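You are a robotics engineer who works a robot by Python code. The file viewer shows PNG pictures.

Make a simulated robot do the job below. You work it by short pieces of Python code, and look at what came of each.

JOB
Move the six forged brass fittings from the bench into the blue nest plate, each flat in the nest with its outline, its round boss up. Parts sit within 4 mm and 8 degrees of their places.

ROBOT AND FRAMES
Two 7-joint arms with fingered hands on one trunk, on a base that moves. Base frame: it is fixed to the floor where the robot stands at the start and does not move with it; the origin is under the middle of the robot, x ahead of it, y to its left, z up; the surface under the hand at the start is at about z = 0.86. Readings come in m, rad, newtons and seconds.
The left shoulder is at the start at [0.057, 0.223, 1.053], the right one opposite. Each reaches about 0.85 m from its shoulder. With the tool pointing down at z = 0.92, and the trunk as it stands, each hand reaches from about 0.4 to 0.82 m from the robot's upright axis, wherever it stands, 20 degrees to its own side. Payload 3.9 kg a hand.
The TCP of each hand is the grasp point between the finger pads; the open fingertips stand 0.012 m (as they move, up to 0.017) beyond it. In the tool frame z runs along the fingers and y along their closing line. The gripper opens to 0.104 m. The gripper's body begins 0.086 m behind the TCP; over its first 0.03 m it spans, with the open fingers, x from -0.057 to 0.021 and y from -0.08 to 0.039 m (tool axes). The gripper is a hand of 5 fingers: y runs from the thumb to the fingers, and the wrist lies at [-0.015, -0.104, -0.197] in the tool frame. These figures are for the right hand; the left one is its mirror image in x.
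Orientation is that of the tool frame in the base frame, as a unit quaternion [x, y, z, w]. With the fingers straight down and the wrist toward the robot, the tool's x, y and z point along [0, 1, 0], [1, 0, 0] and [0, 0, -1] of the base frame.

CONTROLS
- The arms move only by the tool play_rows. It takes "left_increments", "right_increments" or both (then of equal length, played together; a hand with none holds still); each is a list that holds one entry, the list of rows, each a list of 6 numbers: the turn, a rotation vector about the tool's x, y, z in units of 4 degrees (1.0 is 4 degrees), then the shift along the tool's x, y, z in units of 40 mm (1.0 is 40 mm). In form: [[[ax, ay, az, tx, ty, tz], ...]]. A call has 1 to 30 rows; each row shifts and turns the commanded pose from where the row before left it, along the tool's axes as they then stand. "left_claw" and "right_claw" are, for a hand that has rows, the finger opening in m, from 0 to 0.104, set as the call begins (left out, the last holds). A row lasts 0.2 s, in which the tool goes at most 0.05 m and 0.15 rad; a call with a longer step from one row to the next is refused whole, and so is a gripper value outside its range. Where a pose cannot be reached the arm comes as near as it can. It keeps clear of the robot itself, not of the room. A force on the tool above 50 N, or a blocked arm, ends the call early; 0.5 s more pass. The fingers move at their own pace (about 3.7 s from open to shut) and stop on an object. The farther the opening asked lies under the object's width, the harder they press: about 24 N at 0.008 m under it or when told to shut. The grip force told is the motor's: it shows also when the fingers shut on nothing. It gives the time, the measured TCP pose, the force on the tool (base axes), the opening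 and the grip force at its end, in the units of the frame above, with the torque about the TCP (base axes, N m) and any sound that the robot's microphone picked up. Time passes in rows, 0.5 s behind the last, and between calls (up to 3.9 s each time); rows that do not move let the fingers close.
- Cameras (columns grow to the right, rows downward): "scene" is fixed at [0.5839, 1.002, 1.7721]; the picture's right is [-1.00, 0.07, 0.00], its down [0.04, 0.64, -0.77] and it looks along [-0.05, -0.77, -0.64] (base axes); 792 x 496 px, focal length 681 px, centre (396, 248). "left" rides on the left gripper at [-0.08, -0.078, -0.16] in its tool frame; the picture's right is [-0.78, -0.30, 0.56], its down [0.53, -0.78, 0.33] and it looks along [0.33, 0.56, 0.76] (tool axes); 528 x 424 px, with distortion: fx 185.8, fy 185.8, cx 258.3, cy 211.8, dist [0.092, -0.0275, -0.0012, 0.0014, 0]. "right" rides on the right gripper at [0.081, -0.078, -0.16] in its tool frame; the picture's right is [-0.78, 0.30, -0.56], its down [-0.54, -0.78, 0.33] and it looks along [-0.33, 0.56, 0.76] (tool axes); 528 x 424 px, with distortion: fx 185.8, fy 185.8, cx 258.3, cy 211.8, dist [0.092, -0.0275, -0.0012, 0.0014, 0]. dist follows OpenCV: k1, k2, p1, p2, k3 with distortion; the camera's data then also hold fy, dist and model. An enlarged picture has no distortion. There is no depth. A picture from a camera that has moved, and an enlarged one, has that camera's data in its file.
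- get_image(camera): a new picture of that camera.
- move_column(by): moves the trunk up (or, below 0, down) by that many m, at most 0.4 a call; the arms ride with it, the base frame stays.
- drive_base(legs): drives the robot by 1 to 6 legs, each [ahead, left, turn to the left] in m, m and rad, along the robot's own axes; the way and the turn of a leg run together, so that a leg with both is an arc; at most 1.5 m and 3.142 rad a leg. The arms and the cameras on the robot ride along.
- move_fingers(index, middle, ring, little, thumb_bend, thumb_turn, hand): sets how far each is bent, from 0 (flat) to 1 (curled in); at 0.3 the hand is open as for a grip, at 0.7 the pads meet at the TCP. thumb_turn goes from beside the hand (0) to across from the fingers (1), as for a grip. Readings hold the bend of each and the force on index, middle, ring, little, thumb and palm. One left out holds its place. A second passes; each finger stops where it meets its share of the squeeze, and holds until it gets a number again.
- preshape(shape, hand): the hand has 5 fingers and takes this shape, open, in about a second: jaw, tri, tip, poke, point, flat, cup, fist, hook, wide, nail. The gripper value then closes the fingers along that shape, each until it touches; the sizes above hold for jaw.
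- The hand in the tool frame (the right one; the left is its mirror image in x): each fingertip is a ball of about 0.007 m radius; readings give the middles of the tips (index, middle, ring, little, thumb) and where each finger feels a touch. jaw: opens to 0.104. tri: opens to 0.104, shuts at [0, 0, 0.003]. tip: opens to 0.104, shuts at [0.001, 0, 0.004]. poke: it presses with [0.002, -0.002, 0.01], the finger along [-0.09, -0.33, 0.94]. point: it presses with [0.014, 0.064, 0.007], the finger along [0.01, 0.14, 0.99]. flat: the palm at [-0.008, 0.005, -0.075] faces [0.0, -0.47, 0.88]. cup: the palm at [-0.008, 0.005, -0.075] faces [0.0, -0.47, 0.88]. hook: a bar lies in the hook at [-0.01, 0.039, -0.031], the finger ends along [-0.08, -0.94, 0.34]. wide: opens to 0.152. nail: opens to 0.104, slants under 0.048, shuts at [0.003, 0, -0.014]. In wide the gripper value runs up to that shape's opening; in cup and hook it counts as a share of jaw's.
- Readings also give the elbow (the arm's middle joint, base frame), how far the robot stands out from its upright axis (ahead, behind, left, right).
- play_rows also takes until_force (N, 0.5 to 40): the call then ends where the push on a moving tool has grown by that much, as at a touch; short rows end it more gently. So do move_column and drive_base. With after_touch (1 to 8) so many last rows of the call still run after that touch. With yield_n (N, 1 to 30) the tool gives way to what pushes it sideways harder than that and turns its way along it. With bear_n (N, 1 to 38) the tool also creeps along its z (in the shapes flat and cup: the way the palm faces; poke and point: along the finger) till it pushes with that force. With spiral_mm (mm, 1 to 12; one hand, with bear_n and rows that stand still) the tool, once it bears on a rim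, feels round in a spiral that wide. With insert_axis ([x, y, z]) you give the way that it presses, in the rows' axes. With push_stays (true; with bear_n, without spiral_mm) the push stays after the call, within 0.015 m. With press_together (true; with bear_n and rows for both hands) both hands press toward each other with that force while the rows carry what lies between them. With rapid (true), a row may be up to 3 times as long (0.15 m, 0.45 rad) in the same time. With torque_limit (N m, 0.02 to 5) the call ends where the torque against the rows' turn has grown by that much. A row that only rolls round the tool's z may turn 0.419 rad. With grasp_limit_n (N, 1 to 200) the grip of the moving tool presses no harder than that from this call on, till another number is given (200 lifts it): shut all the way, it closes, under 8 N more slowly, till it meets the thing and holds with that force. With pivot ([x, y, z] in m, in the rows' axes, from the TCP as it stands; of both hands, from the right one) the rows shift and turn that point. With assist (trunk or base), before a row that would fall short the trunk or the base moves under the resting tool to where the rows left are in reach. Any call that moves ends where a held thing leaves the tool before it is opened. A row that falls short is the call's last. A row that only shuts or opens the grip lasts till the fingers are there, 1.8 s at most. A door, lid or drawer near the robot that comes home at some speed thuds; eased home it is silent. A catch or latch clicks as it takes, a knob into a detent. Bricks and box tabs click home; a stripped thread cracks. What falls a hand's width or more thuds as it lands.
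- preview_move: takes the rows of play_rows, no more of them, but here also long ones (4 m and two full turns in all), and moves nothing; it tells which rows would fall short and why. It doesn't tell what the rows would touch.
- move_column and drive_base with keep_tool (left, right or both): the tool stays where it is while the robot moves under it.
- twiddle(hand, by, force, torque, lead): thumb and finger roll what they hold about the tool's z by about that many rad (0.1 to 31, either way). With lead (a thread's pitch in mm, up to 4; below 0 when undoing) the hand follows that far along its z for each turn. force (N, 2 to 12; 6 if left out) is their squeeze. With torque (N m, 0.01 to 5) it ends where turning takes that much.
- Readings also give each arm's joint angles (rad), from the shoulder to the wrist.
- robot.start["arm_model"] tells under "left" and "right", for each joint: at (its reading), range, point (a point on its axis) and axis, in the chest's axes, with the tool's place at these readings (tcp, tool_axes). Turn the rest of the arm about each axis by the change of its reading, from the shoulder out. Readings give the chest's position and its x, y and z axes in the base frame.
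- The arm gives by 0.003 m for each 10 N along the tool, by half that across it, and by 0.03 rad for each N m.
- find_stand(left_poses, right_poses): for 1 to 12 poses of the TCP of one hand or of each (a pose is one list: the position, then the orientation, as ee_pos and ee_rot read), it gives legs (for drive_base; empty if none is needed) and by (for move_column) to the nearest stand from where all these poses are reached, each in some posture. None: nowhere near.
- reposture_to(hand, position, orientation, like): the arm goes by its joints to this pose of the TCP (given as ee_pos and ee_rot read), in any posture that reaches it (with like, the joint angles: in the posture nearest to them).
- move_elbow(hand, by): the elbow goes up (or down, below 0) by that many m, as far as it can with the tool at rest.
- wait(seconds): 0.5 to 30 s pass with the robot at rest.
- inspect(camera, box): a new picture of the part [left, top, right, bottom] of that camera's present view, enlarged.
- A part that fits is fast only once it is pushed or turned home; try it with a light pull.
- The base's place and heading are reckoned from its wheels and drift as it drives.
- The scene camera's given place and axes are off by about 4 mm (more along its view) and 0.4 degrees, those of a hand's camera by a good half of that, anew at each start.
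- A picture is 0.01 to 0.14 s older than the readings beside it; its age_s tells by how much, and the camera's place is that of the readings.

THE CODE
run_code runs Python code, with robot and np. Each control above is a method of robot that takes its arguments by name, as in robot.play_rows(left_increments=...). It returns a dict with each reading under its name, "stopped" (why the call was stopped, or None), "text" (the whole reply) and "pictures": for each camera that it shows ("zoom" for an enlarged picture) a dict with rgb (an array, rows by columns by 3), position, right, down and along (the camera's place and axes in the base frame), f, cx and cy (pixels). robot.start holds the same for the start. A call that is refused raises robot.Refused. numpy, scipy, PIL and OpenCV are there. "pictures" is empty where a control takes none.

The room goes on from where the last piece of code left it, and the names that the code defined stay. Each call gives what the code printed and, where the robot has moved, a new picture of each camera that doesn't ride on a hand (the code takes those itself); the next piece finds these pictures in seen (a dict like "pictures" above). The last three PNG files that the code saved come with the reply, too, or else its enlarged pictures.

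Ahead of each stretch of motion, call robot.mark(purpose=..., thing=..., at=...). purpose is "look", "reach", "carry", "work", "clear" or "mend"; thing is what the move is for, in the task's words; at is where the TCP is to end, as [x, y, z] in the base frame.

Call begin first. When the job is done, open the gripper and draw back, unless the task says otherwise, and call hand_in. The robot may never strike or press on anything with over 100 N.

Request:
begin()

```text
The code runs in /workdir/runs/start0.
time_s: 0.0
left_ee_pos: [0.4914, 0.3081, 1.1192]
left_ee_rot: [0.707, 0.707, 0.0, -0.001]
left_contact_force: [0.1, 0.0, 0.7]
left_torque: [-0.02, 0.01, 0.01]
left_gripper_width: 0.1038
left_finger_force: 0.1
left_shape: jaw
left_bend: [0.3, 0.3, 0.3, 0.3, 0.3, 0.97]
left_finger forces: [0.0, 0.0, 0.0, 0.0, 0.1, 0.0]
left_fingertips: [[-0.0057, 0.0574, 0.0024], [0.0107, 0.059, 0.0037], [0.0282, 0.0604, -0.0002], [0.0436, 0.0569, -0.0191], [0.0, -0.0586, 0.0027]]
left_joint angles: [1.78, 0.89, -0.677, 1.758, 1.253, -2.012, 0.628]
left_elbow: [0.2745, 0.4697, 1.0794]
right_ee_pos: [0.4478, -0.1275, 1.1291]
right_ee_rot: [0.707, 0.707, -0.001, -0.001]
right_contact_force: [-0.2, 0.4, 0.2]
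right_torque: [-0.02, -0.01, -0.02]
right_gripper_width: 0.1036
right_finger_force: 0.1
right_shape: jaw
right_bend: [0.3, 0.3, 0.3, 0.3, 0.3, 0.97]
right_finger forces: [0.0, 0.1, 0.1, 0.1, 0.0, 0.0]
right_fingertips: [[0.0063, 0.0578, 0.0032], [-0.0116, 0.0582, 0.0043], [-0.0281, 0.0586, 0.0], [-0.0428, 0.0571, -0.0193], [-0.0001, -0.0577, 0.0027]]
right_joint angles: [2.065, 0.59, -1.005, 1.885, -1.719, 2.009, -1.955]
right_elbow: [0.3207, -0.3893, 1.1553]
trunk travel left (down, up): [-0.177, 0.214]
robot x, y, heading: [0.0003, 0.0025, 0.0]
stands out: [0.568, 0.423, 0.551, 0.466]
chest position: [0.0192, 0.0014, 1.0592]
chest axes: [[0.9862, -0.0001, -0.1654], [0.0, 1.0, -0.0007], [0.1654, 0.0007, 0.9862]]
at 0 s; pictures: scene
```

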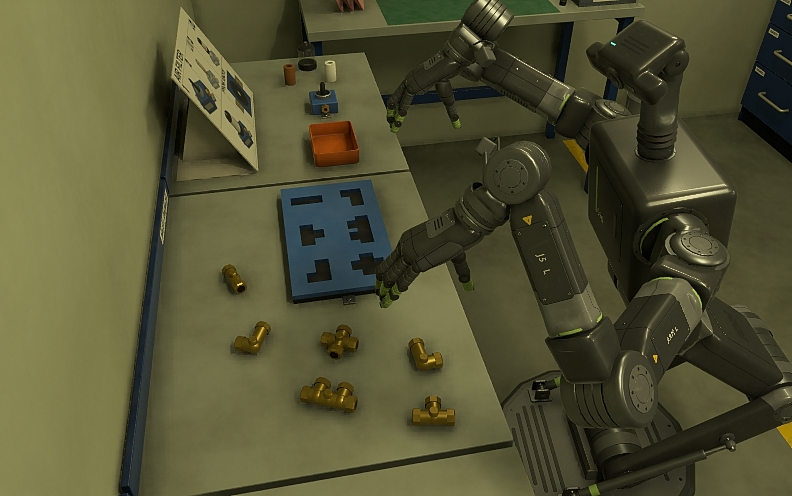

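```python
print(robot.start.keys())
print(robot.start['arm_model'])
from PIL import Image
import pickle
p=robot.start['pictures']['scene']
print({k:v for k,v in p.items() if k!='rgb'})
Z={}
def zoom(name,cam,box):
    r=robot.inspect(camera=cam,box=box)
    z=r['pictures']['zoom']
    Z[name]=z
    Image.fromarray(z['rgb']).save(name+'.png')
    print(name,z['rgb'].shape,{k:v for k,v in z.items() if k!='rgb'})
    return z
zoom('plate','scene',[260,170,420,320])
zoom('parts','scene',[200,250,480,450])
```

```text
dict_keys(['stopped', 'text', 'time_s', 'left_ee_pos', 'left_ee_rot', 'left_contact_force', 'left_torque', 'left_gripper_width', 'left_finger_force', 'left_shape', 'left_bend', 'left_finger forces', 'left_fingertips', 'left_joint angles', 'left_elbow', 'right_ee_pos', 'right_ee_rot', 'right_contact_force', 'right_torque', 'right_gripper_width', 'right_finger_force', 'right_shape', 'right_bend', 'right_finger forces', 'right_fingertips', 'right_joint angles', 'right_elbow', 'trunk travel left (down, up)', 'robot x, y, heading', 'stands out', 'chest position', 'chest axes', 'pictures', 'arm_model'])
{'left': {'at': [1.78006, 0.89047, -0.67719, 1.7572, 1.25384, -2.01149, 0.62797], 'range': [[-1.15192, 2.96706], [-0.40143, 2.56563], [-2.56563, 2.56563], [0.03491, 2.51327], [-2.86234, 2.86234], [-2.00713, 2.00713], [-3.00197, 3.00197]], 'point': [[0.0379, 0.1528, 0.0005], [0.0379, 0.2223, 0.0005], [0.0983, 0.2987, 0.0136], [0.2456, 0.469, 0.0612], [0.2776, 0.4314, 0.1468], [0.3174, 0.322, 0.3163], [0.3573, 0.322, 0.2785]], 'axis': [[0.0001, -1.0, -0.0007], [-0.2097, -0.0007, 0.9778], [-0.615, -0.7773, -0.1325], [0.7238, -0.4899, -0.486], [-0.1935, 0.532, -0.8244], [-0.4038, -0.809, -0.4272], [-0.7261, -0.0007, 0.6875]], 'slides': [False, False, False, False, False,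 False, False], 'tcp': [0.4532, 0.3071, 0.1391], 'tool_axes': [[-0.0002, 1.0, 0.0008], [0.9861, 0.0001, 0.1662], [0.1662, 0.0008, -0.9861]]}, 'right': {'at': [2.06472, 0.5901, -1.00566, 1.88478, -1.7195, 2.0094, -1.95529], 'range': [[-1.15192, 2.96706], [-0.40143, 2.56563], [-2.56563, 2.56563], [0.03491, 2.51327], [-2.86234, 2.86234], [-2.00713, 2.00713], [-3.00197, 3.00197]], 'point': [[0.0379, -0.1543, 0.0003], [0.0379, -0.2238, 0.0002], [0.1098, -0.2785, 0.039], [0.2806, -0.3921, 0.1435], [0.2882, -0.3172, 0.2075], [0.2728, -0.1447, 0.3184], [0.3127, -0.1447, 0.2805]], 'axis': [[0.0001, -1.0, -0.0007], [0.4758, 0.0007, -0.8796], [0.7309, -0.5566, 0.3949], [-0.6638, -0.4455, 0.6007], [-0.075, 0.8388, 0.5392], [-0.6375, 0.3754, -0.6728], [0.726, 0.0006, -0.6877]], 'slides': [False, False, False, False, False, False, False], 'tcp': [0.4085, -0.1296, 0.1412], 'tool_axes': [[-0.0002, 1.0, 0.0007], [0.9861, 0.0001, 0.166], [0.166, 0.0007, -0.9861]]}}
{'position': array([0.5839, 1.002 , 1.7721]), 'right': array([-0.9977,  0.0683,  0.    ]), 'down': array([ 0.0437,  0.6391, -0.7679]), 'along': array([-0.0524, -0.7661, -0.6406]), 'f': 681.4, 'cx': 396.0, 'cy': 248.0, 'age_s': 0.037}
plate (496, 792, 3) {'position': array([0.5839, 1.002 , 1.7721]), 'right': array([-0.9977,  0.0683,  0.    ]), 'down': array([ 0.0437,  0.6391, -0.7679]), 'along': array([-0.0524, -0.7661, -0.6406]), 'f': 2253.1, 'cx': 581.2, 'cy': 257.9, 'age_s': 0.037}
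parts (496, 792, 3) {'position': array([0.5839, 1.002 , 1.7721]), 'right': array([-0.9977,  0.0683,  0.    ]), 'down': array([ 0.0437,  0.6391, -0.7679]), 'along': array([-0.0524, -0.7661, -0.6406]), 'f': 1689.8, 'cx': 534.9, 'cy': -5.0, 'age_s': 0.037}
at 0 s; pictures: plate.png, parts.png
```

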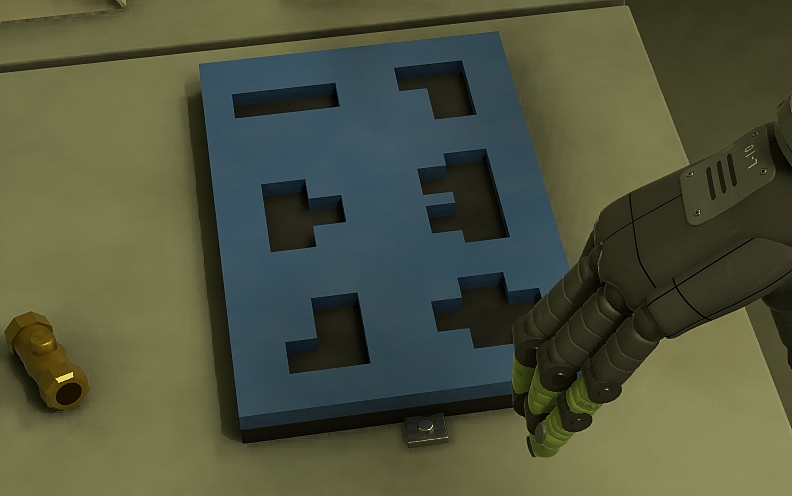

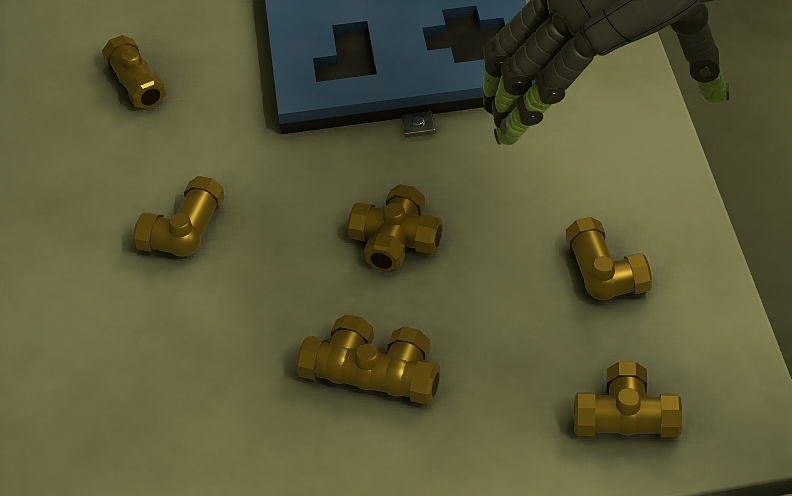

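```python
for c in ['left','right']:
    r=robot.get_image(camera=c)
    z=r['pictures'][c]; Z[c+'0']=z
    Image.fromarray(z['rgb']).resize((1056,848),Image.LANCZOS).save(c+'0.png')
    print({k:v for k,v in z.items() if k!='rgb'})
```

```text
{'position': array([0.4143, 0.2282, 1.2796]), 'right': array([-0.2983, -0.7753, -0.5567]), 'down': array([-0.7768,  0.5361, -0.3304]), 'along': array([ 0.5546,  0.3339, -0.7622]), 'f': 185.8, 'cx': 258.3, 'cy': 211.8, 'fy': 185.8, 'dist': array([ 0.092 , -0.0275, -0.0012,  0.0014,  0.    ]), 'model': 'radial', 'age_s': 0.022}
{'position': array([ 0.3689, -0.0473,  1.2897]), 'right': array([ 0.2965, -0.7764,  0.5561]), 'down': array([-0.7773, -0.5345, -0.3319]), 'along': array([ 0.555 , -0.3338, -0.762 ]), 'f': 185.8, 'cx': 258.3, 'cy': 211.8, 'fy': 185.8, 'dist': array([ 0.092 , -0.0275, -0.0012,  0.0014,  0.    ]), 'model': 'radial', 'age_s': 0.03}
at 0 s; pictures: left0.png, right0.png
```

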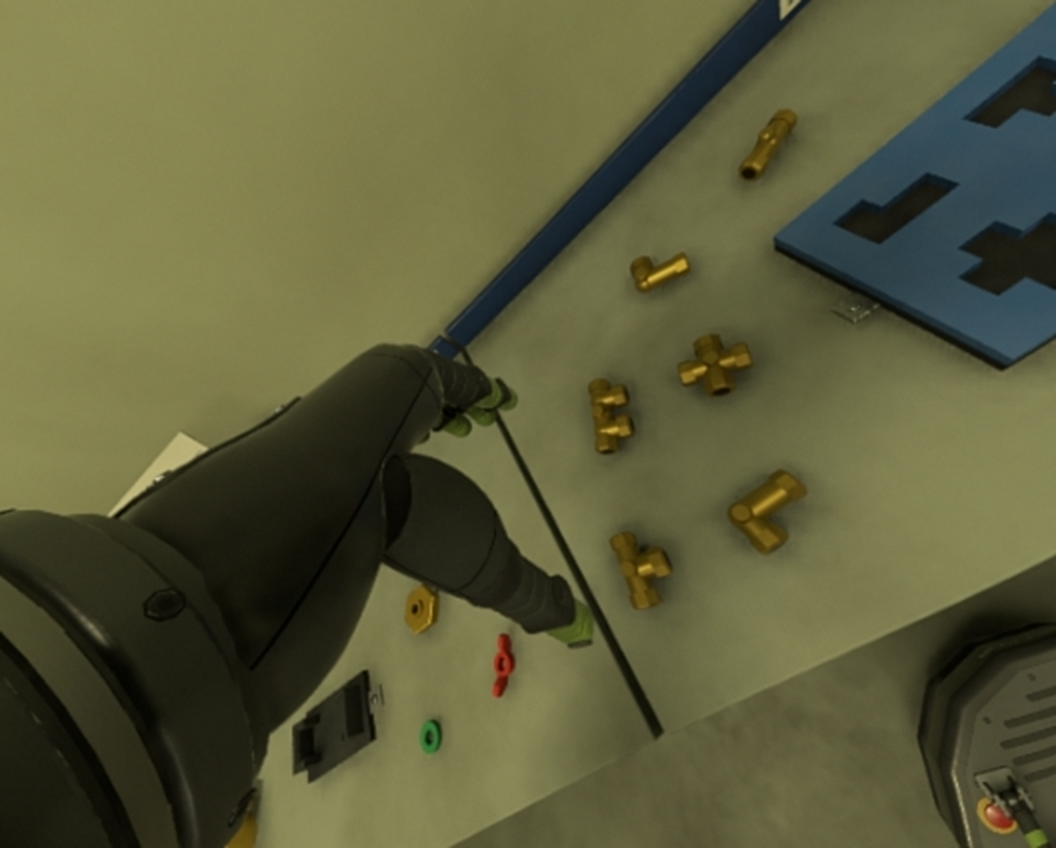

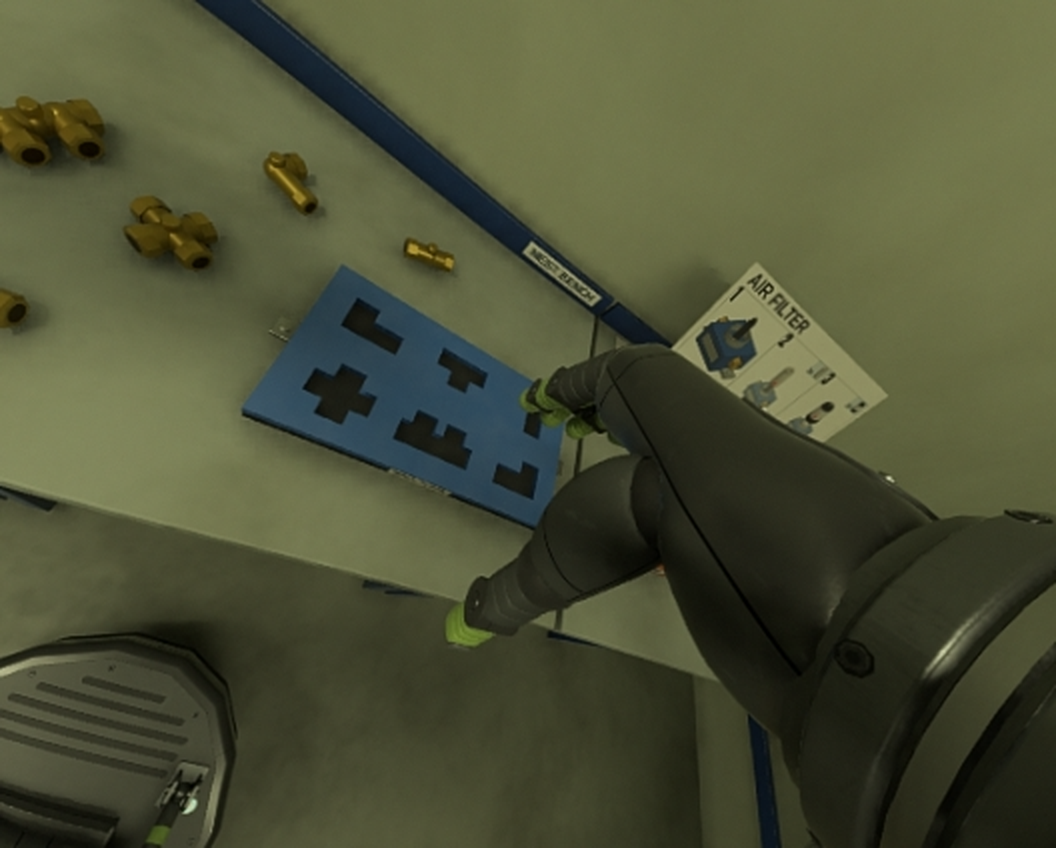

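```python
def zoomq(name,cam,box,save=True):
    r=robot.inspect(camera=cam,box=[int(b) for b in box])
    z=r['pictures']['zoom']
    Z[name]=z
    if save: Image.fromarray(z['rgb']).save(name+'.png')
    return z
for n,b in [('sp1',[266,172,398,255]),('sp2',[272,228,404,311])]:
    z=zoomq(n,'scene',b); print(n,z['f'],z['cx'],z['cy'])
```

```text
sp1 4071.8 778.5 454.2
sp2 4071.8 742.6 119.5
at 0 s; pictures: sp1.png, sp2.png
```

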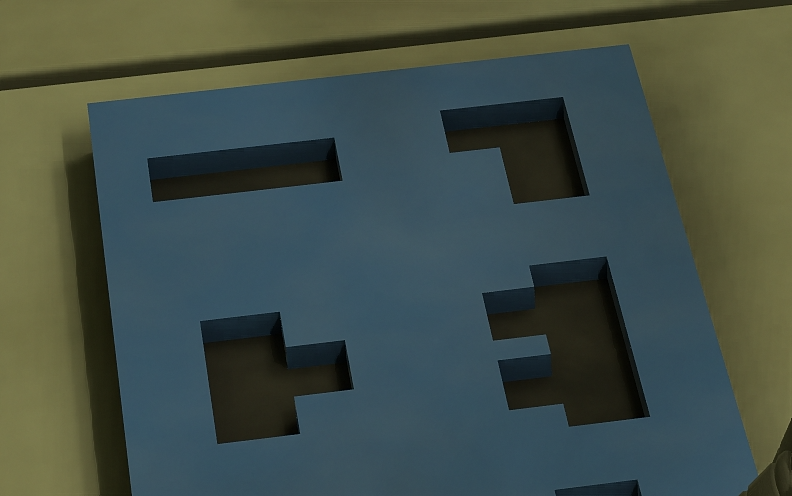

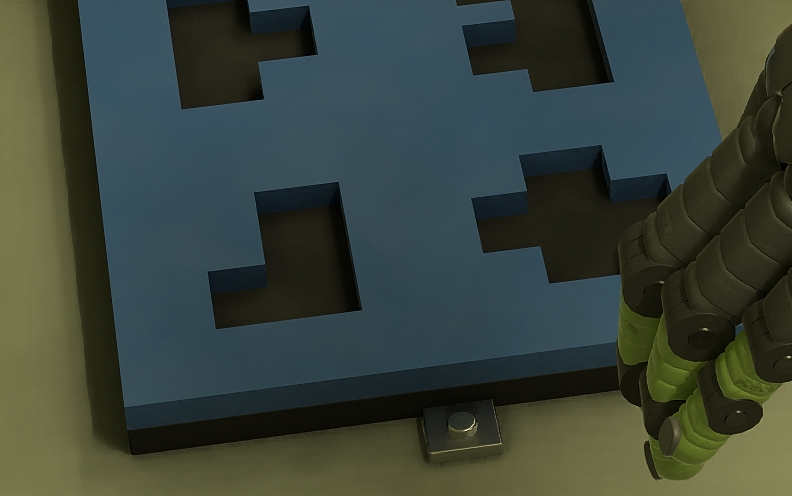

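```python
for n,c,b in [('rp','right',[110,120,290,270]),('lp','left',[370,20,528,190])]:
    z=zoomq(n,c,b); print(n,z['rgb'].shape,{k:v for k,v in z.items() if k!='rgb'})
```

```text
rp (425, 528, 3) {'position': array([ 0.3689, -0.0473,  1.2897]), 'right': array([ 0.2965, -0.7764,  0.5561]), 'down': array([-0.7773, -0.5345, -0.3319]), 'along': array([ 0.555 , -0.3338, -0.762 ]), 'f': 536.2, 'cx': 423.8, 'cy': 258.5, 'age_s': 0.03}
lp (425, 528, 3) {'position': array([0.4143, 0.2282, 1.2796]), 'right': array([-0.2983, -0.7753, -0.5567]), 'down': array([-0.7768,  0.5361, -0.3304]), 'along': array([ 0.5546,  0.3339, -0.7622]), 'f': 482.1, 'cx': -205.6, 'cy': 476.2, 'age_s': 0.022}
at 0 s; pictures: rp.png, lp.png
```

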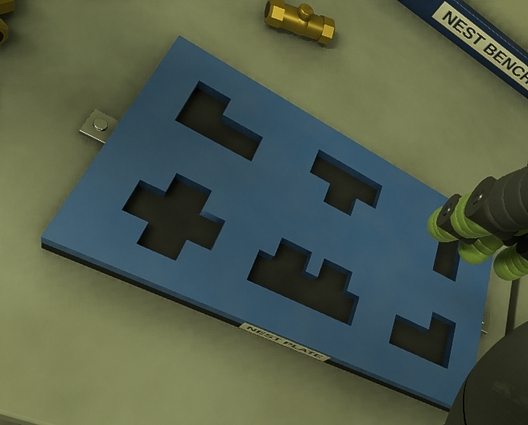

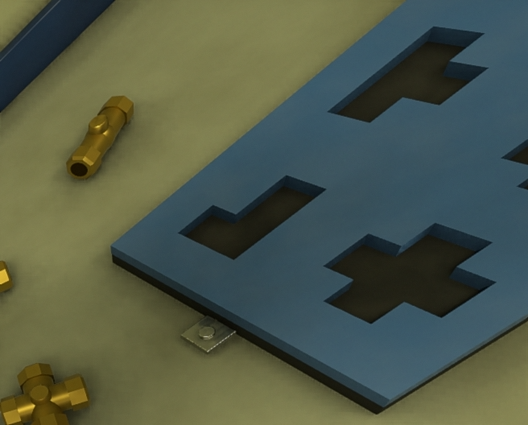

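```python
cent={'I':(234,279),'La':(251,338),'X':(339,342),'Lb':(425,355),'F':(328,396),'T':(433,413)}
ims=[]
for n,(u,v) in cent.items():
    z=zoomq('s'+n,'scene',[u-50,v-31,u+50,v+31],save=False); ims.append(z['rgb']); print(n,z['f'],z['cx'],z['cy'])
Image.fromarray(np.vstack([np.hstack(ims[0:2]),np.hstack(ims[2:4]),np.hstack(ims[4:6])])).save('sparts.png')
cl={'I':(384,72),'La':(329,136),'X':(357,182),'Lb':(383,255),'F':(305,208),'T':(319,285)}
ims=[]
for n,(u,v) in cl.items():
    z=zoomq('l'+n,'left',[u-40,v-32,u+40,v+32],save=False); ims.append(z['rgb']); print(n,z['rgb'].shape,z['f'],z['cx'],z['cy'])
Image.fromarray(np.vstack([np.hstack(ims[0:3]),np.hstack(ims[3:6])])).save('lparts.png')
```

```text
I 5396.5 1679.0 2.5
La 5396.5 1544.4 -464.8
X 5396.5 847.4 -496.5
Lb 5396.5 166.3 -599.4
F 5396.5 934.6 -924.2
T 5396.5 103.0 -1058.8
I (425, 528, 3) 1309.1 -564.4 1134.8
La (425, 528, 3) 1267.3 -202.4 713.1
X (425, 528, 3) 1256.8 -380.6 409.7
Lb (425, 528, 3) 1267.3 -548.9 -73.7
F (425, 528, 3) 1236.4 -41.1 237.4
T (425, 528, 3) 1261.3 -136.8 -272.5
at 0 s; pictures: sparts.png, lparts.png
```

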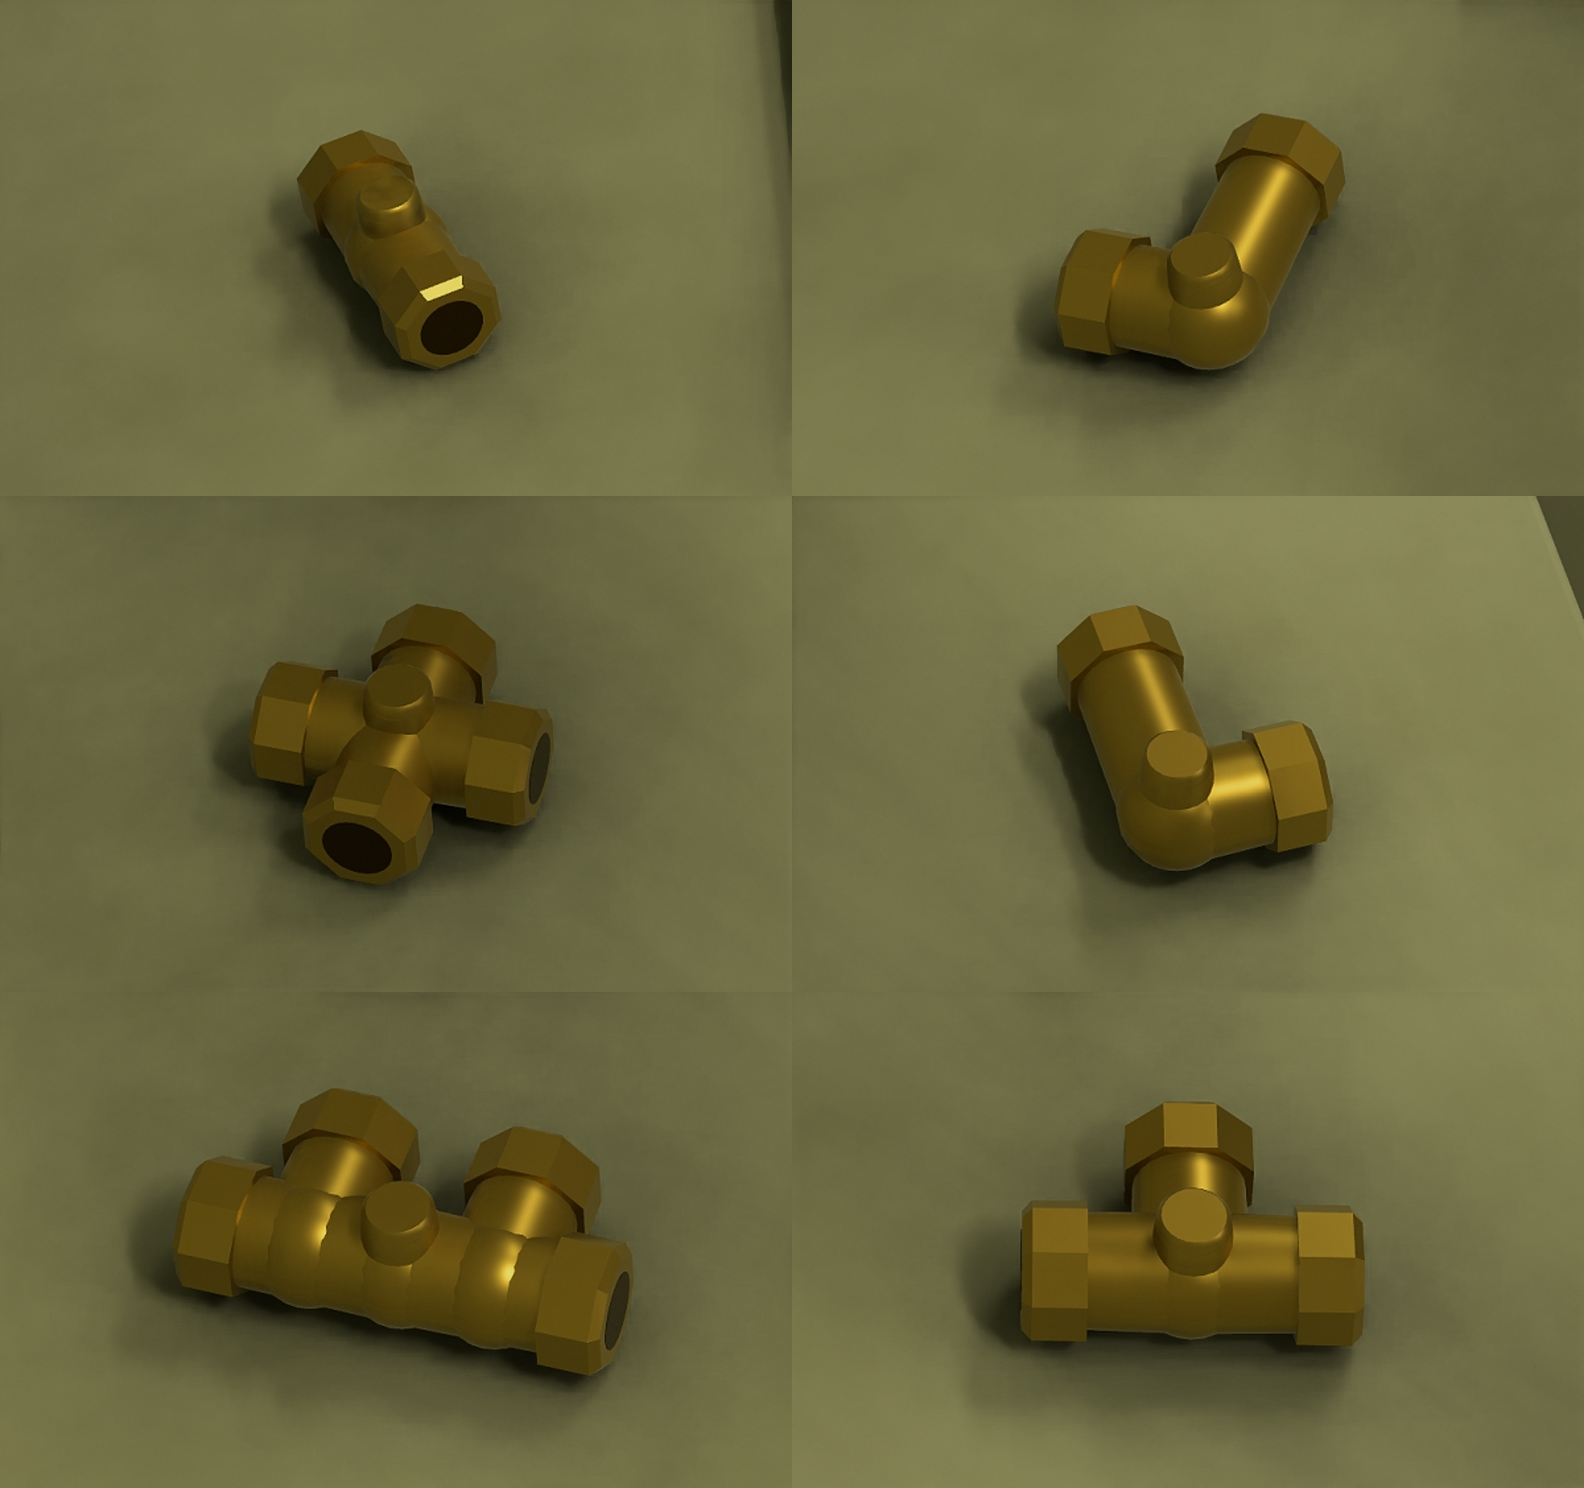

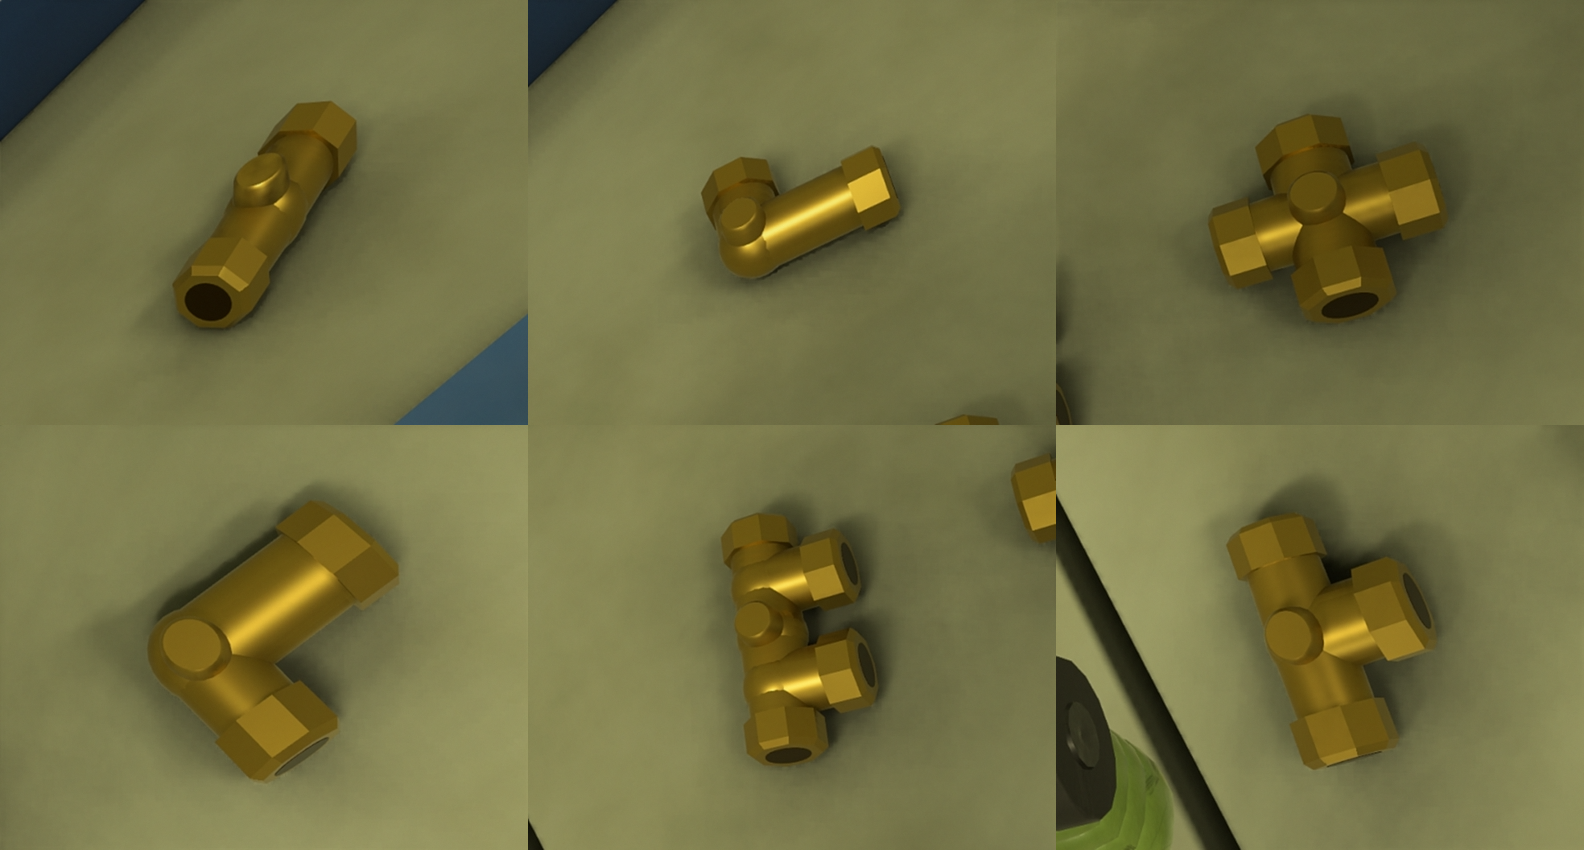

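```python
import cv2
from scipy.spatial.transform import Rotation as Rot
from scipy.optimize import least_squares
def camR(z):
    M=np.array([z['right'],z['down'],z['along']]); U,S,Vt=np.linalg.svd(M); return U@Vt
def ray(z,uv):
    d=np.array([(uv[0]-z['cx'])/z['f'],(uv[1]-z['cy'])/z['f'],1.]); d=camR(z).T@d; return np.array(z['position']),d/np.linalg.norm(d)
def onz(z,uv,h):
    o,d=ray(z,uv); return o+d*(h-o[2])/d[2]
def tri(obs):
    A=np.zeros((3,3));b=np.zeros(3);rs=[]
    for z,uv in obs:
        o,d=ray(z,uv);P=np.eye(3)-np.outer(d,d);A+=P;b+=P@o;rs.append((o,P))
    x=np.linalg.solve(A,b); return x,[round(1000*np.linalg.norm(P@(x-o)),1) for o,P in rs]
np.set_printoptions(precision=4,suppress=True,linewidth=150)
print('far-left corner',tri([(Z['sp2'],(124,406)),(Z['rp'],(180,36)),(Z['lp'],(110.5,247))]))
print('near-left corner',tri([(Z['rp'],(41,237)),(Z['lp'],(387,400))]))
print('L nest',tri([(Z['sp2'],(361,310)),(Z['rp'],(175,120)),(Z['lp'],(234,259))]))
print('T nest',tri([(Z['sp1'],(217,444)),(Z['rp'],(319,150)),(Z['lp'],(328,112))]))
sb={'I':(387,193),'La':(1202-792,256),'X':(398,686-496),'Lb':(1177-792,754-496),'F':(398,1206-992),'T':(1194-792,1215-992)}
lb={'I':(260,171),'La':(740-528,213),'X':(1314-1056,191),'Lb':(190,645-425),'F':(755-528,621-425),'T':(1290-1056,635-425)}
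for n in sb: print(n,tri([(Z['s'+n],sb[n]),(Z['l'+n],lb[n])]))
print('bottom corner',tri([(Z['sp2'],(131,455)),(Z['lp'],(112,263))]))
```

```text
far-left corner (array([0.713 , 0.0601, 0.8828]), [np.float64(4.3), np.float64(4.3), np.float64(7.3)])
near-left corner (array([0.4984, 0.0355, 0.8972]), [np.float64(1.1), np.float64(1.1)])
L nest (array([0.6381, 0.0199, 0.8835]), [np.float64(5.2), np.float64(4.3), np.float64(8.1)])
T nest (array([ 0.7003, -0.0886,  0.8822]), [np.float64(5.7), np.float64(3.9), np.float64(8.7)])
I (array([ 0.8372, -0.0174,  0.8825]), [np.float64(5.0), np.float64(5.0)])
La (array([0.7816, 0.1667, 0.8835]), [np.float64(3.7), np.float64(3.7)])
X (array([0.6291, 0.1675, 0.8818]), [np.float64(2.0), np.float64(2.0)])
Lb (array([0.4833, 0.2301, 0.8824]), [np.float64(0.5), np.float64(0.5)])
F (array([0.6468, 0.2956, 0.8847]), [np.float64(1.2), np.float64(1.2)])
T (array([0.4785, 0.3445, 0.8856]), [np.float64(0.6), np.float64(0.6)])
bottom corner (array([0.7184, 0.0494, 0.8492]), [np.float64(3.1), np.float64(3.1)])
at 0 s; pictures: none, as the robot has not moved
```

```python
ims=[]
for n,b in [('rp1',[115,125,215,215]),('rp2',[185,160,285,270]),('rI',[175,95,255,160]),('rLa',[105,60,185,124]),('rX',[45,85,125,149]),('rF',[0,35,80,99])]:
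    z=zoomq(n,'right',b,save=False); ims.append(z['rgb'])
Image.fromarray(np.vstack([np.hstack(ims[0:3]),np.hstack(ims[3:6])])).save('rparts.png')
ims=[]
for n,b in [('lp1',[380,70,485,155]),('lp2',[440,100,528,190]),('lp3',[450,10,528,80])]:
    z=zoomq(n,'left',b,save=False); ims.append(z['rgb'])
Image.fromarray(np.hstack(ims)).save('lpl.png')
ims=[]
for n,b in [('shl',[360,230,492,313]),('shr',[360,65,492,148])]:
    z=zoomq(n,'scene',b,save=False); ims.append(z['rgb'])
Image.fromarray(np.hstack(ims)).save('sh.png')
```

```text
at 0 s; pictures: rparts.png, lpl.png, sh.png
```

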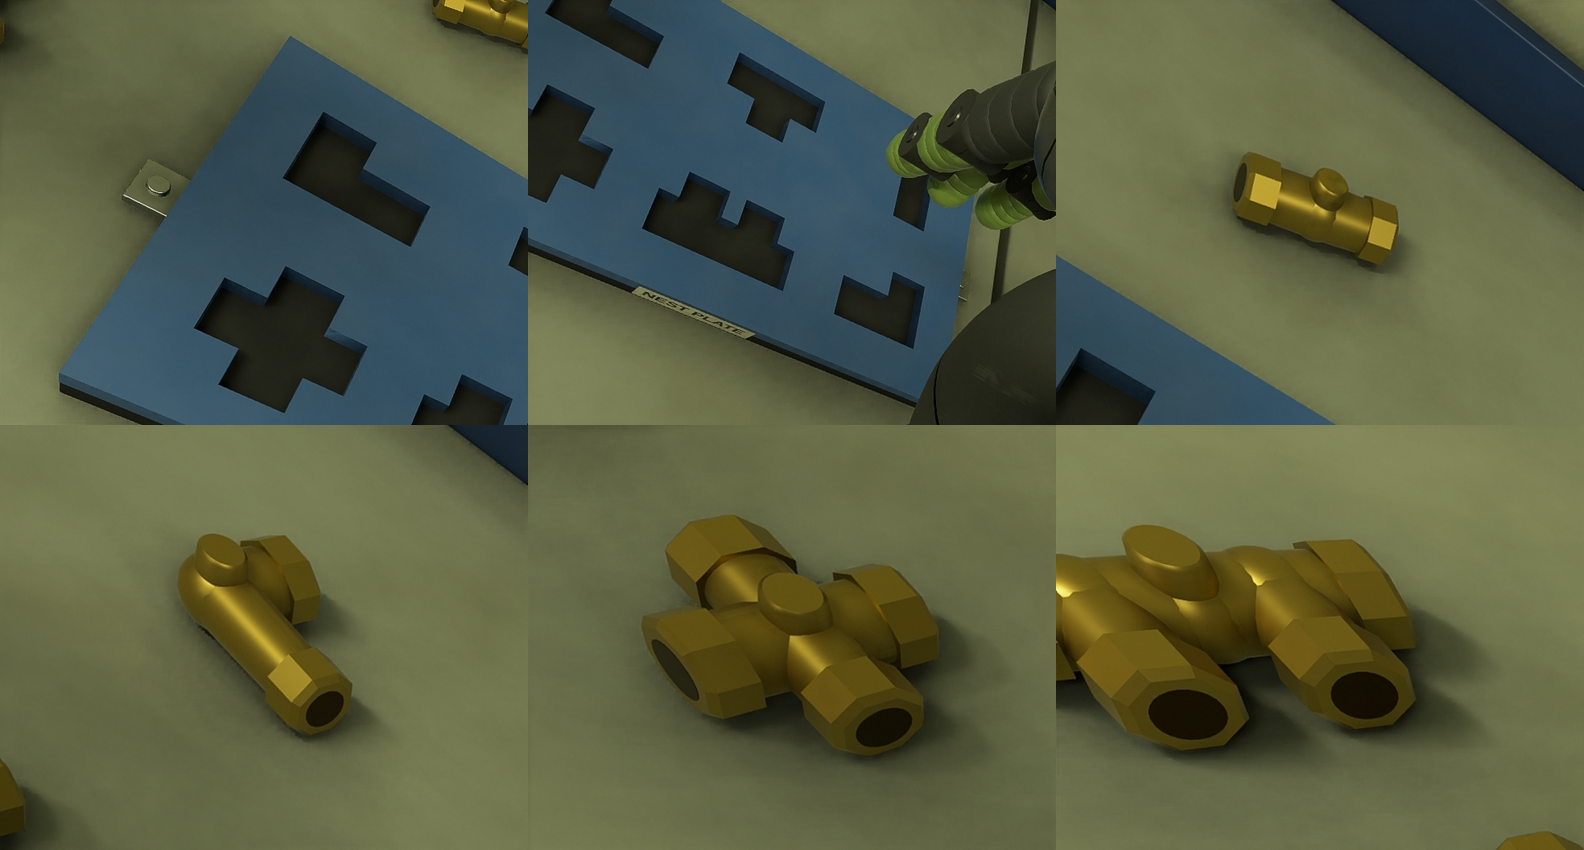

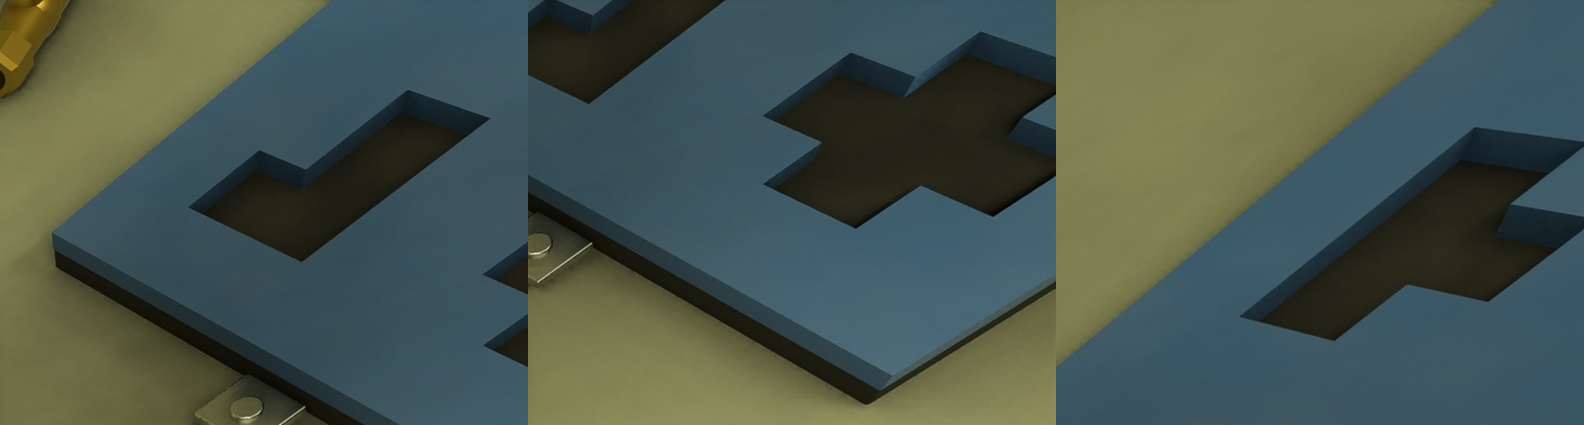

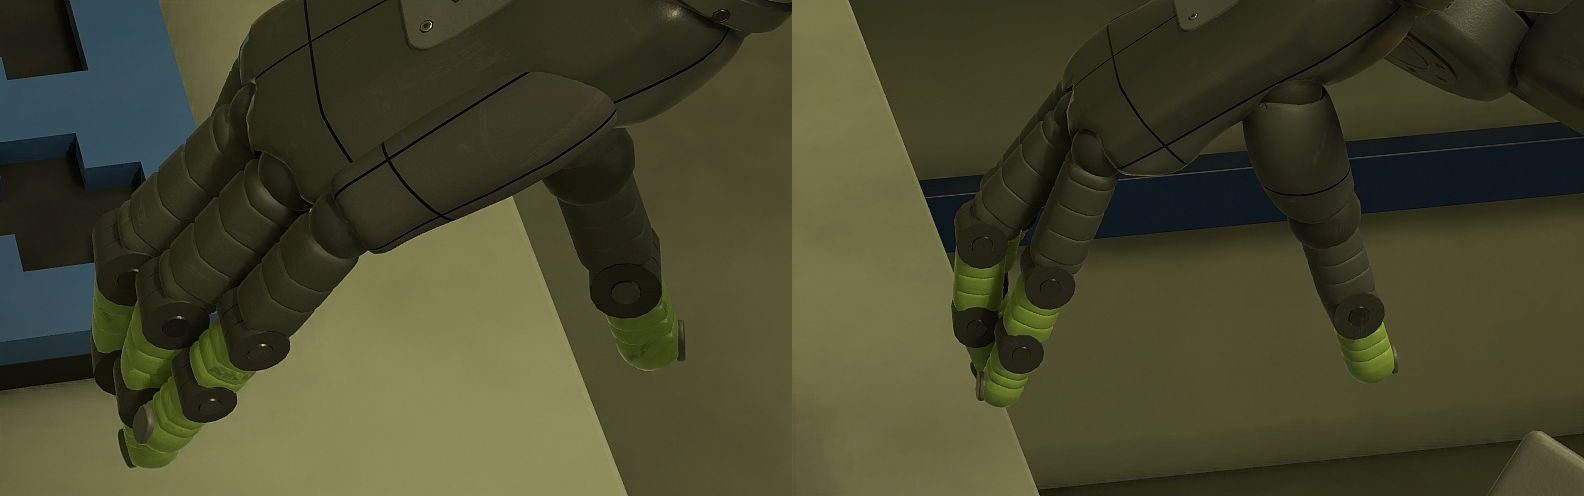

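```python
sc={'I':('sp1',[(148,158),(334,138),(342,181),(153,202)]),
'Lr':('sp1',[(440,111),(563,97),(589,195),(514,204),(500,148),(450,153)]),
'T':('sp1',[(200,321),(279,312),(286,347),(345,340),(353,389),(294,396),(300,434),(217,444)]),
'F':('sp1',[(530,266),(607,257),(650,417),(569,426),(564,404),(509,410),(498,360),(551,354),(546,335),(493,341),(482,293),(535,287)]),
'Lf':('sp2',[(254,192),(339,182),(361,310),(216,328),(208,271),(265,264)]),
'X':('sp2',[(519,155),(601,145),(610,180),(667,173),None,None,None,(549,283),(541,246),(483,253),(471,198),(527,191)]),
'P':('sp1',[(87,103),(629,44),None,None])}
obs=[]
for n,(im,pts) in sc.items():
    for i,p in enumerate(pts):
        if p: obs.append((im,(n,i),p))
obs.append(('sp2',('P',3),(124,406)))
def add(im,n,pts,off=(0,0)):
    for i,p in enumerate(pts):
        if p: obs.append((im,(n,i),(p[0]-off[0],p[1]-off[1])))
add('rp1','P',[None,None,(59,373),(290,36)])
add('rp1','Lf',[(430,207),(411,246),(283,178),(323,112),(377,143),(362,169)])
add('rp1','X',[(367,347),(344,396),(302,378),(284,413),(218,384),(237,349),(194,327),(224,278),(266,300),(286,266),(345,296),(328,330)])
add('rp2','T',[(825,101),(817,133),(791,118),(783,142),(746,123),(755,98),(727,82),(740,53)],(528,0))
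add('rp2','F',[(794,251),(783,290),(642,228),(659,188),(680,197),(690,172),(730,192),(720,217),(738,225),(747,200),(784,218),(777,243)],(528,0))
add('rp2','Lr',[(924,287),(913,348),(834,313),(843,275),(888,295),(893,272)],(528,0))
add('rp2','I',[None,(923,231),(893,215),None],(528,0))
add('lp1','Lf',[(408,90),(490,118),(302,261),(188,207),(260,150),(306,170)])
add('lp1','P',[None,None,None,(52,233)])
add('lp2','P',[None,None,(892,376),None],(528,0))
add('lp2','X',[(981,31),None,(1023,117),None,(993,217),(921,185),(856,229),(763,184),(822,143),(763,116),(851,52),(915,76)],(528,0))
add('lp3','T',[(1475,127),None,(1511,205),None,(1488,301),(1407,284),(1334,341),(1239,317)],(1056,0))
for n in sb:
    obs.append(('s'+n,('B',n),sb[n])); obs.append(('l'+n,('B',n),lb[n]))
obs+= [('rI',('B','I'),(1331-1056,182)),('rLa',('B','La'),(220,551-425)),('rX',('B','X'),(792-528,594-425)),('rF',('B','F'),(1163-1056,546-425))]
def camof(im): return {'s':0,'l':1,'r':2}[im[0]]
def proj(z,X,c=np.zeros(6)):
    # c: correction in camera axes (shift, rotvec)
    Xc=(np.atleast_2d(X)-z['position'])@camR(z).T
    Xc=Rot.from_rotvec(c[3:]).apply(Xc-c[:3])
    return np.c_[z['cx']+z['f']*Xc[:,0]/Xc[:,2],z['cy']+z['f']*Xc[:,1]/Xc[:,2]]
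keys=sorted(set(o[1] for o in obs),key=str)
x0=[]
for k in keys:
    o=[o for o in obs if o[1]==k][0]; x0+=list(onz(Z[o[0]],o[2],0.89))
ki={k:i for i,k in enumerate(keys)}
sig=np.array([[.004,.004,.006]+[np.radians(.4)]*3,[.0023]*3+[np.radians(.23)]*3,[.0023]*3+[np.radians(.23)]*3])
def res(p):
    C=p[:18].reshape(3,6);zp=p[18];X=p[19:].reshape(-1,3);r=[]
    for im,k,uv in obs: r+=list((proj(Z[im],X[ki[k]],C[camof(im)])[0]-uv)/1.0)
    r+=list((C/sig).ravel())
    r+=[(X[ki[k],2]-zp)/1e-4 for k in keys if k[0]!='B']
    return np.array(r)
s=least_squares(res,np.r_[np.zeros(18),0.89,x0],x_scale=1e-3)
C=s.x[:18].reshape(3,6);zp=s.x[18];XX=s.x[19:].reshape(-1,3)
print(C[:,:3]*1000,np.degrees(C[:,3:]),zp,np.sqrt(np.mean(s.fun[:2*len(obs)]**2)))
cov=np.linalg.inv(s.jac.T@s.jac);print(np.sqrt(np.diag(cov))[:22]*1000)
for k in keys: print(k,XX[ki[k]])
rr=s.fun[:2*len(obs)].reshape(-1,2)
for o,r in zip(obs,rr):
    if np.linalg.norm(r)>1.5: print(o,r)
```

```text
[[ 2.8688 -1.7713  2.0213]
 [-2.0788  1.1546  0.319 ]
 [ 1.2796  0.38    1.8078]] [[-0.3333 -0.147  -0.1801]
 [ 0.2081  0.1482  0.0408]
 [ 0.211  -0.1312 -0.1883]] 0.8899834760361385 0.4473981430424689
[2.5893 2.5106 5.321  1.4946 2.0232 2.0109 1.6924 1.5993 1.5776 2.1055 2.2743 2.1543 1.8552 1.8502 1.6695 2.4246 2.4146 2.0833 2.7054 2.1055 1.9435
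 2.6795]
('B', 'F') [0.6396 0.2968 0.8992]
('B', 'I') [ 0.8245 -0.0067  0.8993]
('B', 'La') [0.7707 0.172  0.8988]
('B', 'Lb') [0.4793 0.2338 0.8997]
('B', 'T') [0.4749 0.3444 0.8992]
('B', 'X') [0.6211 0.1732 0.8992]
('F', 0) [ 0.5861 -0.1808  0.89  ]
('F', 1) [ 0.5582 -0.1843  0.89  ]
('F', 10) [ 0.6034 -0.1658  0.89  ]
('F', 11) [ 0.5846 -0.1682  0.89  ]
('F', 2) [ 0.547  -0.0912  0.89  ]
('F', 3) [ 0.5749 -0.0881  0.89  ]
('F', 4) [ 0.5764 -0.1008  0.89  ]
('F', 5) [ 0.5952 -0.0987  0.89  ]
('F', 6) [ 0.5985 -0.1266  0.89  ]
('F', 7) [ 0.5798 -0.1285  0.89  ]
('F', 8) [ 0.5813 -0.1401  0.89  ]
('F', 9) [ 0.6   -0.138  0.89 ]
('I', 0) [ 0.7266 -0.2586  0.89  ]
('I', 1) [ 0.6575 -0.2665  0.89  ]
('I', 2) [ 0.6542 -0.2386  0.89  ]
('I', 3) [ 0.7235 -0.2303  0.89  ]
('Lf', 0) [ 0.6694 -0.0418  0.89  ]
('Lf', 1) [ 0.6415 -0.0451  0.89  ]
('Lf', 2) [0.6339 0.0193 0.89  ]
('Lf', 3) [0.6804 0.025  0.89  ]
('Lf', 4) [ 0.6837 -0.0031  0.89  ]
('Lf', 5) [ 0.665  -0.0052  0.89  ]
('Lr', 0) [ 0.6175 -0.2814  0.89  ]
('Lr', 1) [ 0.5708 -0.2872  0.89  ]
('Lr', 2) [ 0.5632 -0.2228  0.89  ]
('Lr', 3) [ 0.5908 -0.2192  0.89  ]
('Lr', 4) [ 0.5954 -0.2555  0.89  ]
('Lr', 5) [ 0.614  -0.2537  0.89  ]
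('P', 0) [ 0.7515 -0.2966  0.89  ]
('P', 1) [ 0.544  -0.3216  0.89  ]
('P', 2) [0.5008 0.0343 0.89  ]
('P', 3) [0.708  0.0592 0.89  ]
('T', 0) [ 0.7036 -0.1569  0.89  ]
('T', 1) [ 0.6757 -0.1606  0.89  ]
('T', 2) [ 0.6727 -0.1396  0.89  ]
('T', 3) [ 0.6523 -0.1422  0.89  ]
('T', 4) [ 0.6491 -0.1142  0.89  ]
('T', 5) [ 0.6696 -0.1116  0.89  ]
('T', 6) [ 0.6671 -0.0907  0.89  ]
('T', 7) [ 0.6951 -0.0874  0.89  ]
('X', 0) [ 0.5807 -0.0546  0.89  ]
('X', 1) [ 0.553  -0.0579  0.89  ]
('X', 10) [ 0.5974 -0.0336  0.89  ]
('X', 11) [ 0.5786 -0.0358  0.89  ]
('X', 2) [ 0.5505 -0.0393  0.89  ]
('X', 3) [ 0.5316 -0.0413  0.89  ]
('X', 4) [ 0.5284 -0.0133  0.89  ]
('X', 5) [ 0.5469 -0.0109  0.89  ]
('X', 6) [0.545  0.0077 0.89  ]
('X', 7) [0.5729 0.0111 0.89  ]
('X', 8) [ 0.5748 -0.0074  0.89  ]
('X', 9) [ 0.594  -0.0055  0.89  ]
('rp1', ('X', 8), (266, 300)) [ 0.4163 -1.6684]
('rp1', ('X', 11), (328, 330)) [ 0.599  -2.2972]
('lLa', ('B', 'La'), (212, 213)) [-0.7049  1.8205]
('lF', ('B', 'F'), (227, 196)) [-0.6691 -1.6604]
at 0 s; pictures: none, as the robot has not moved
```

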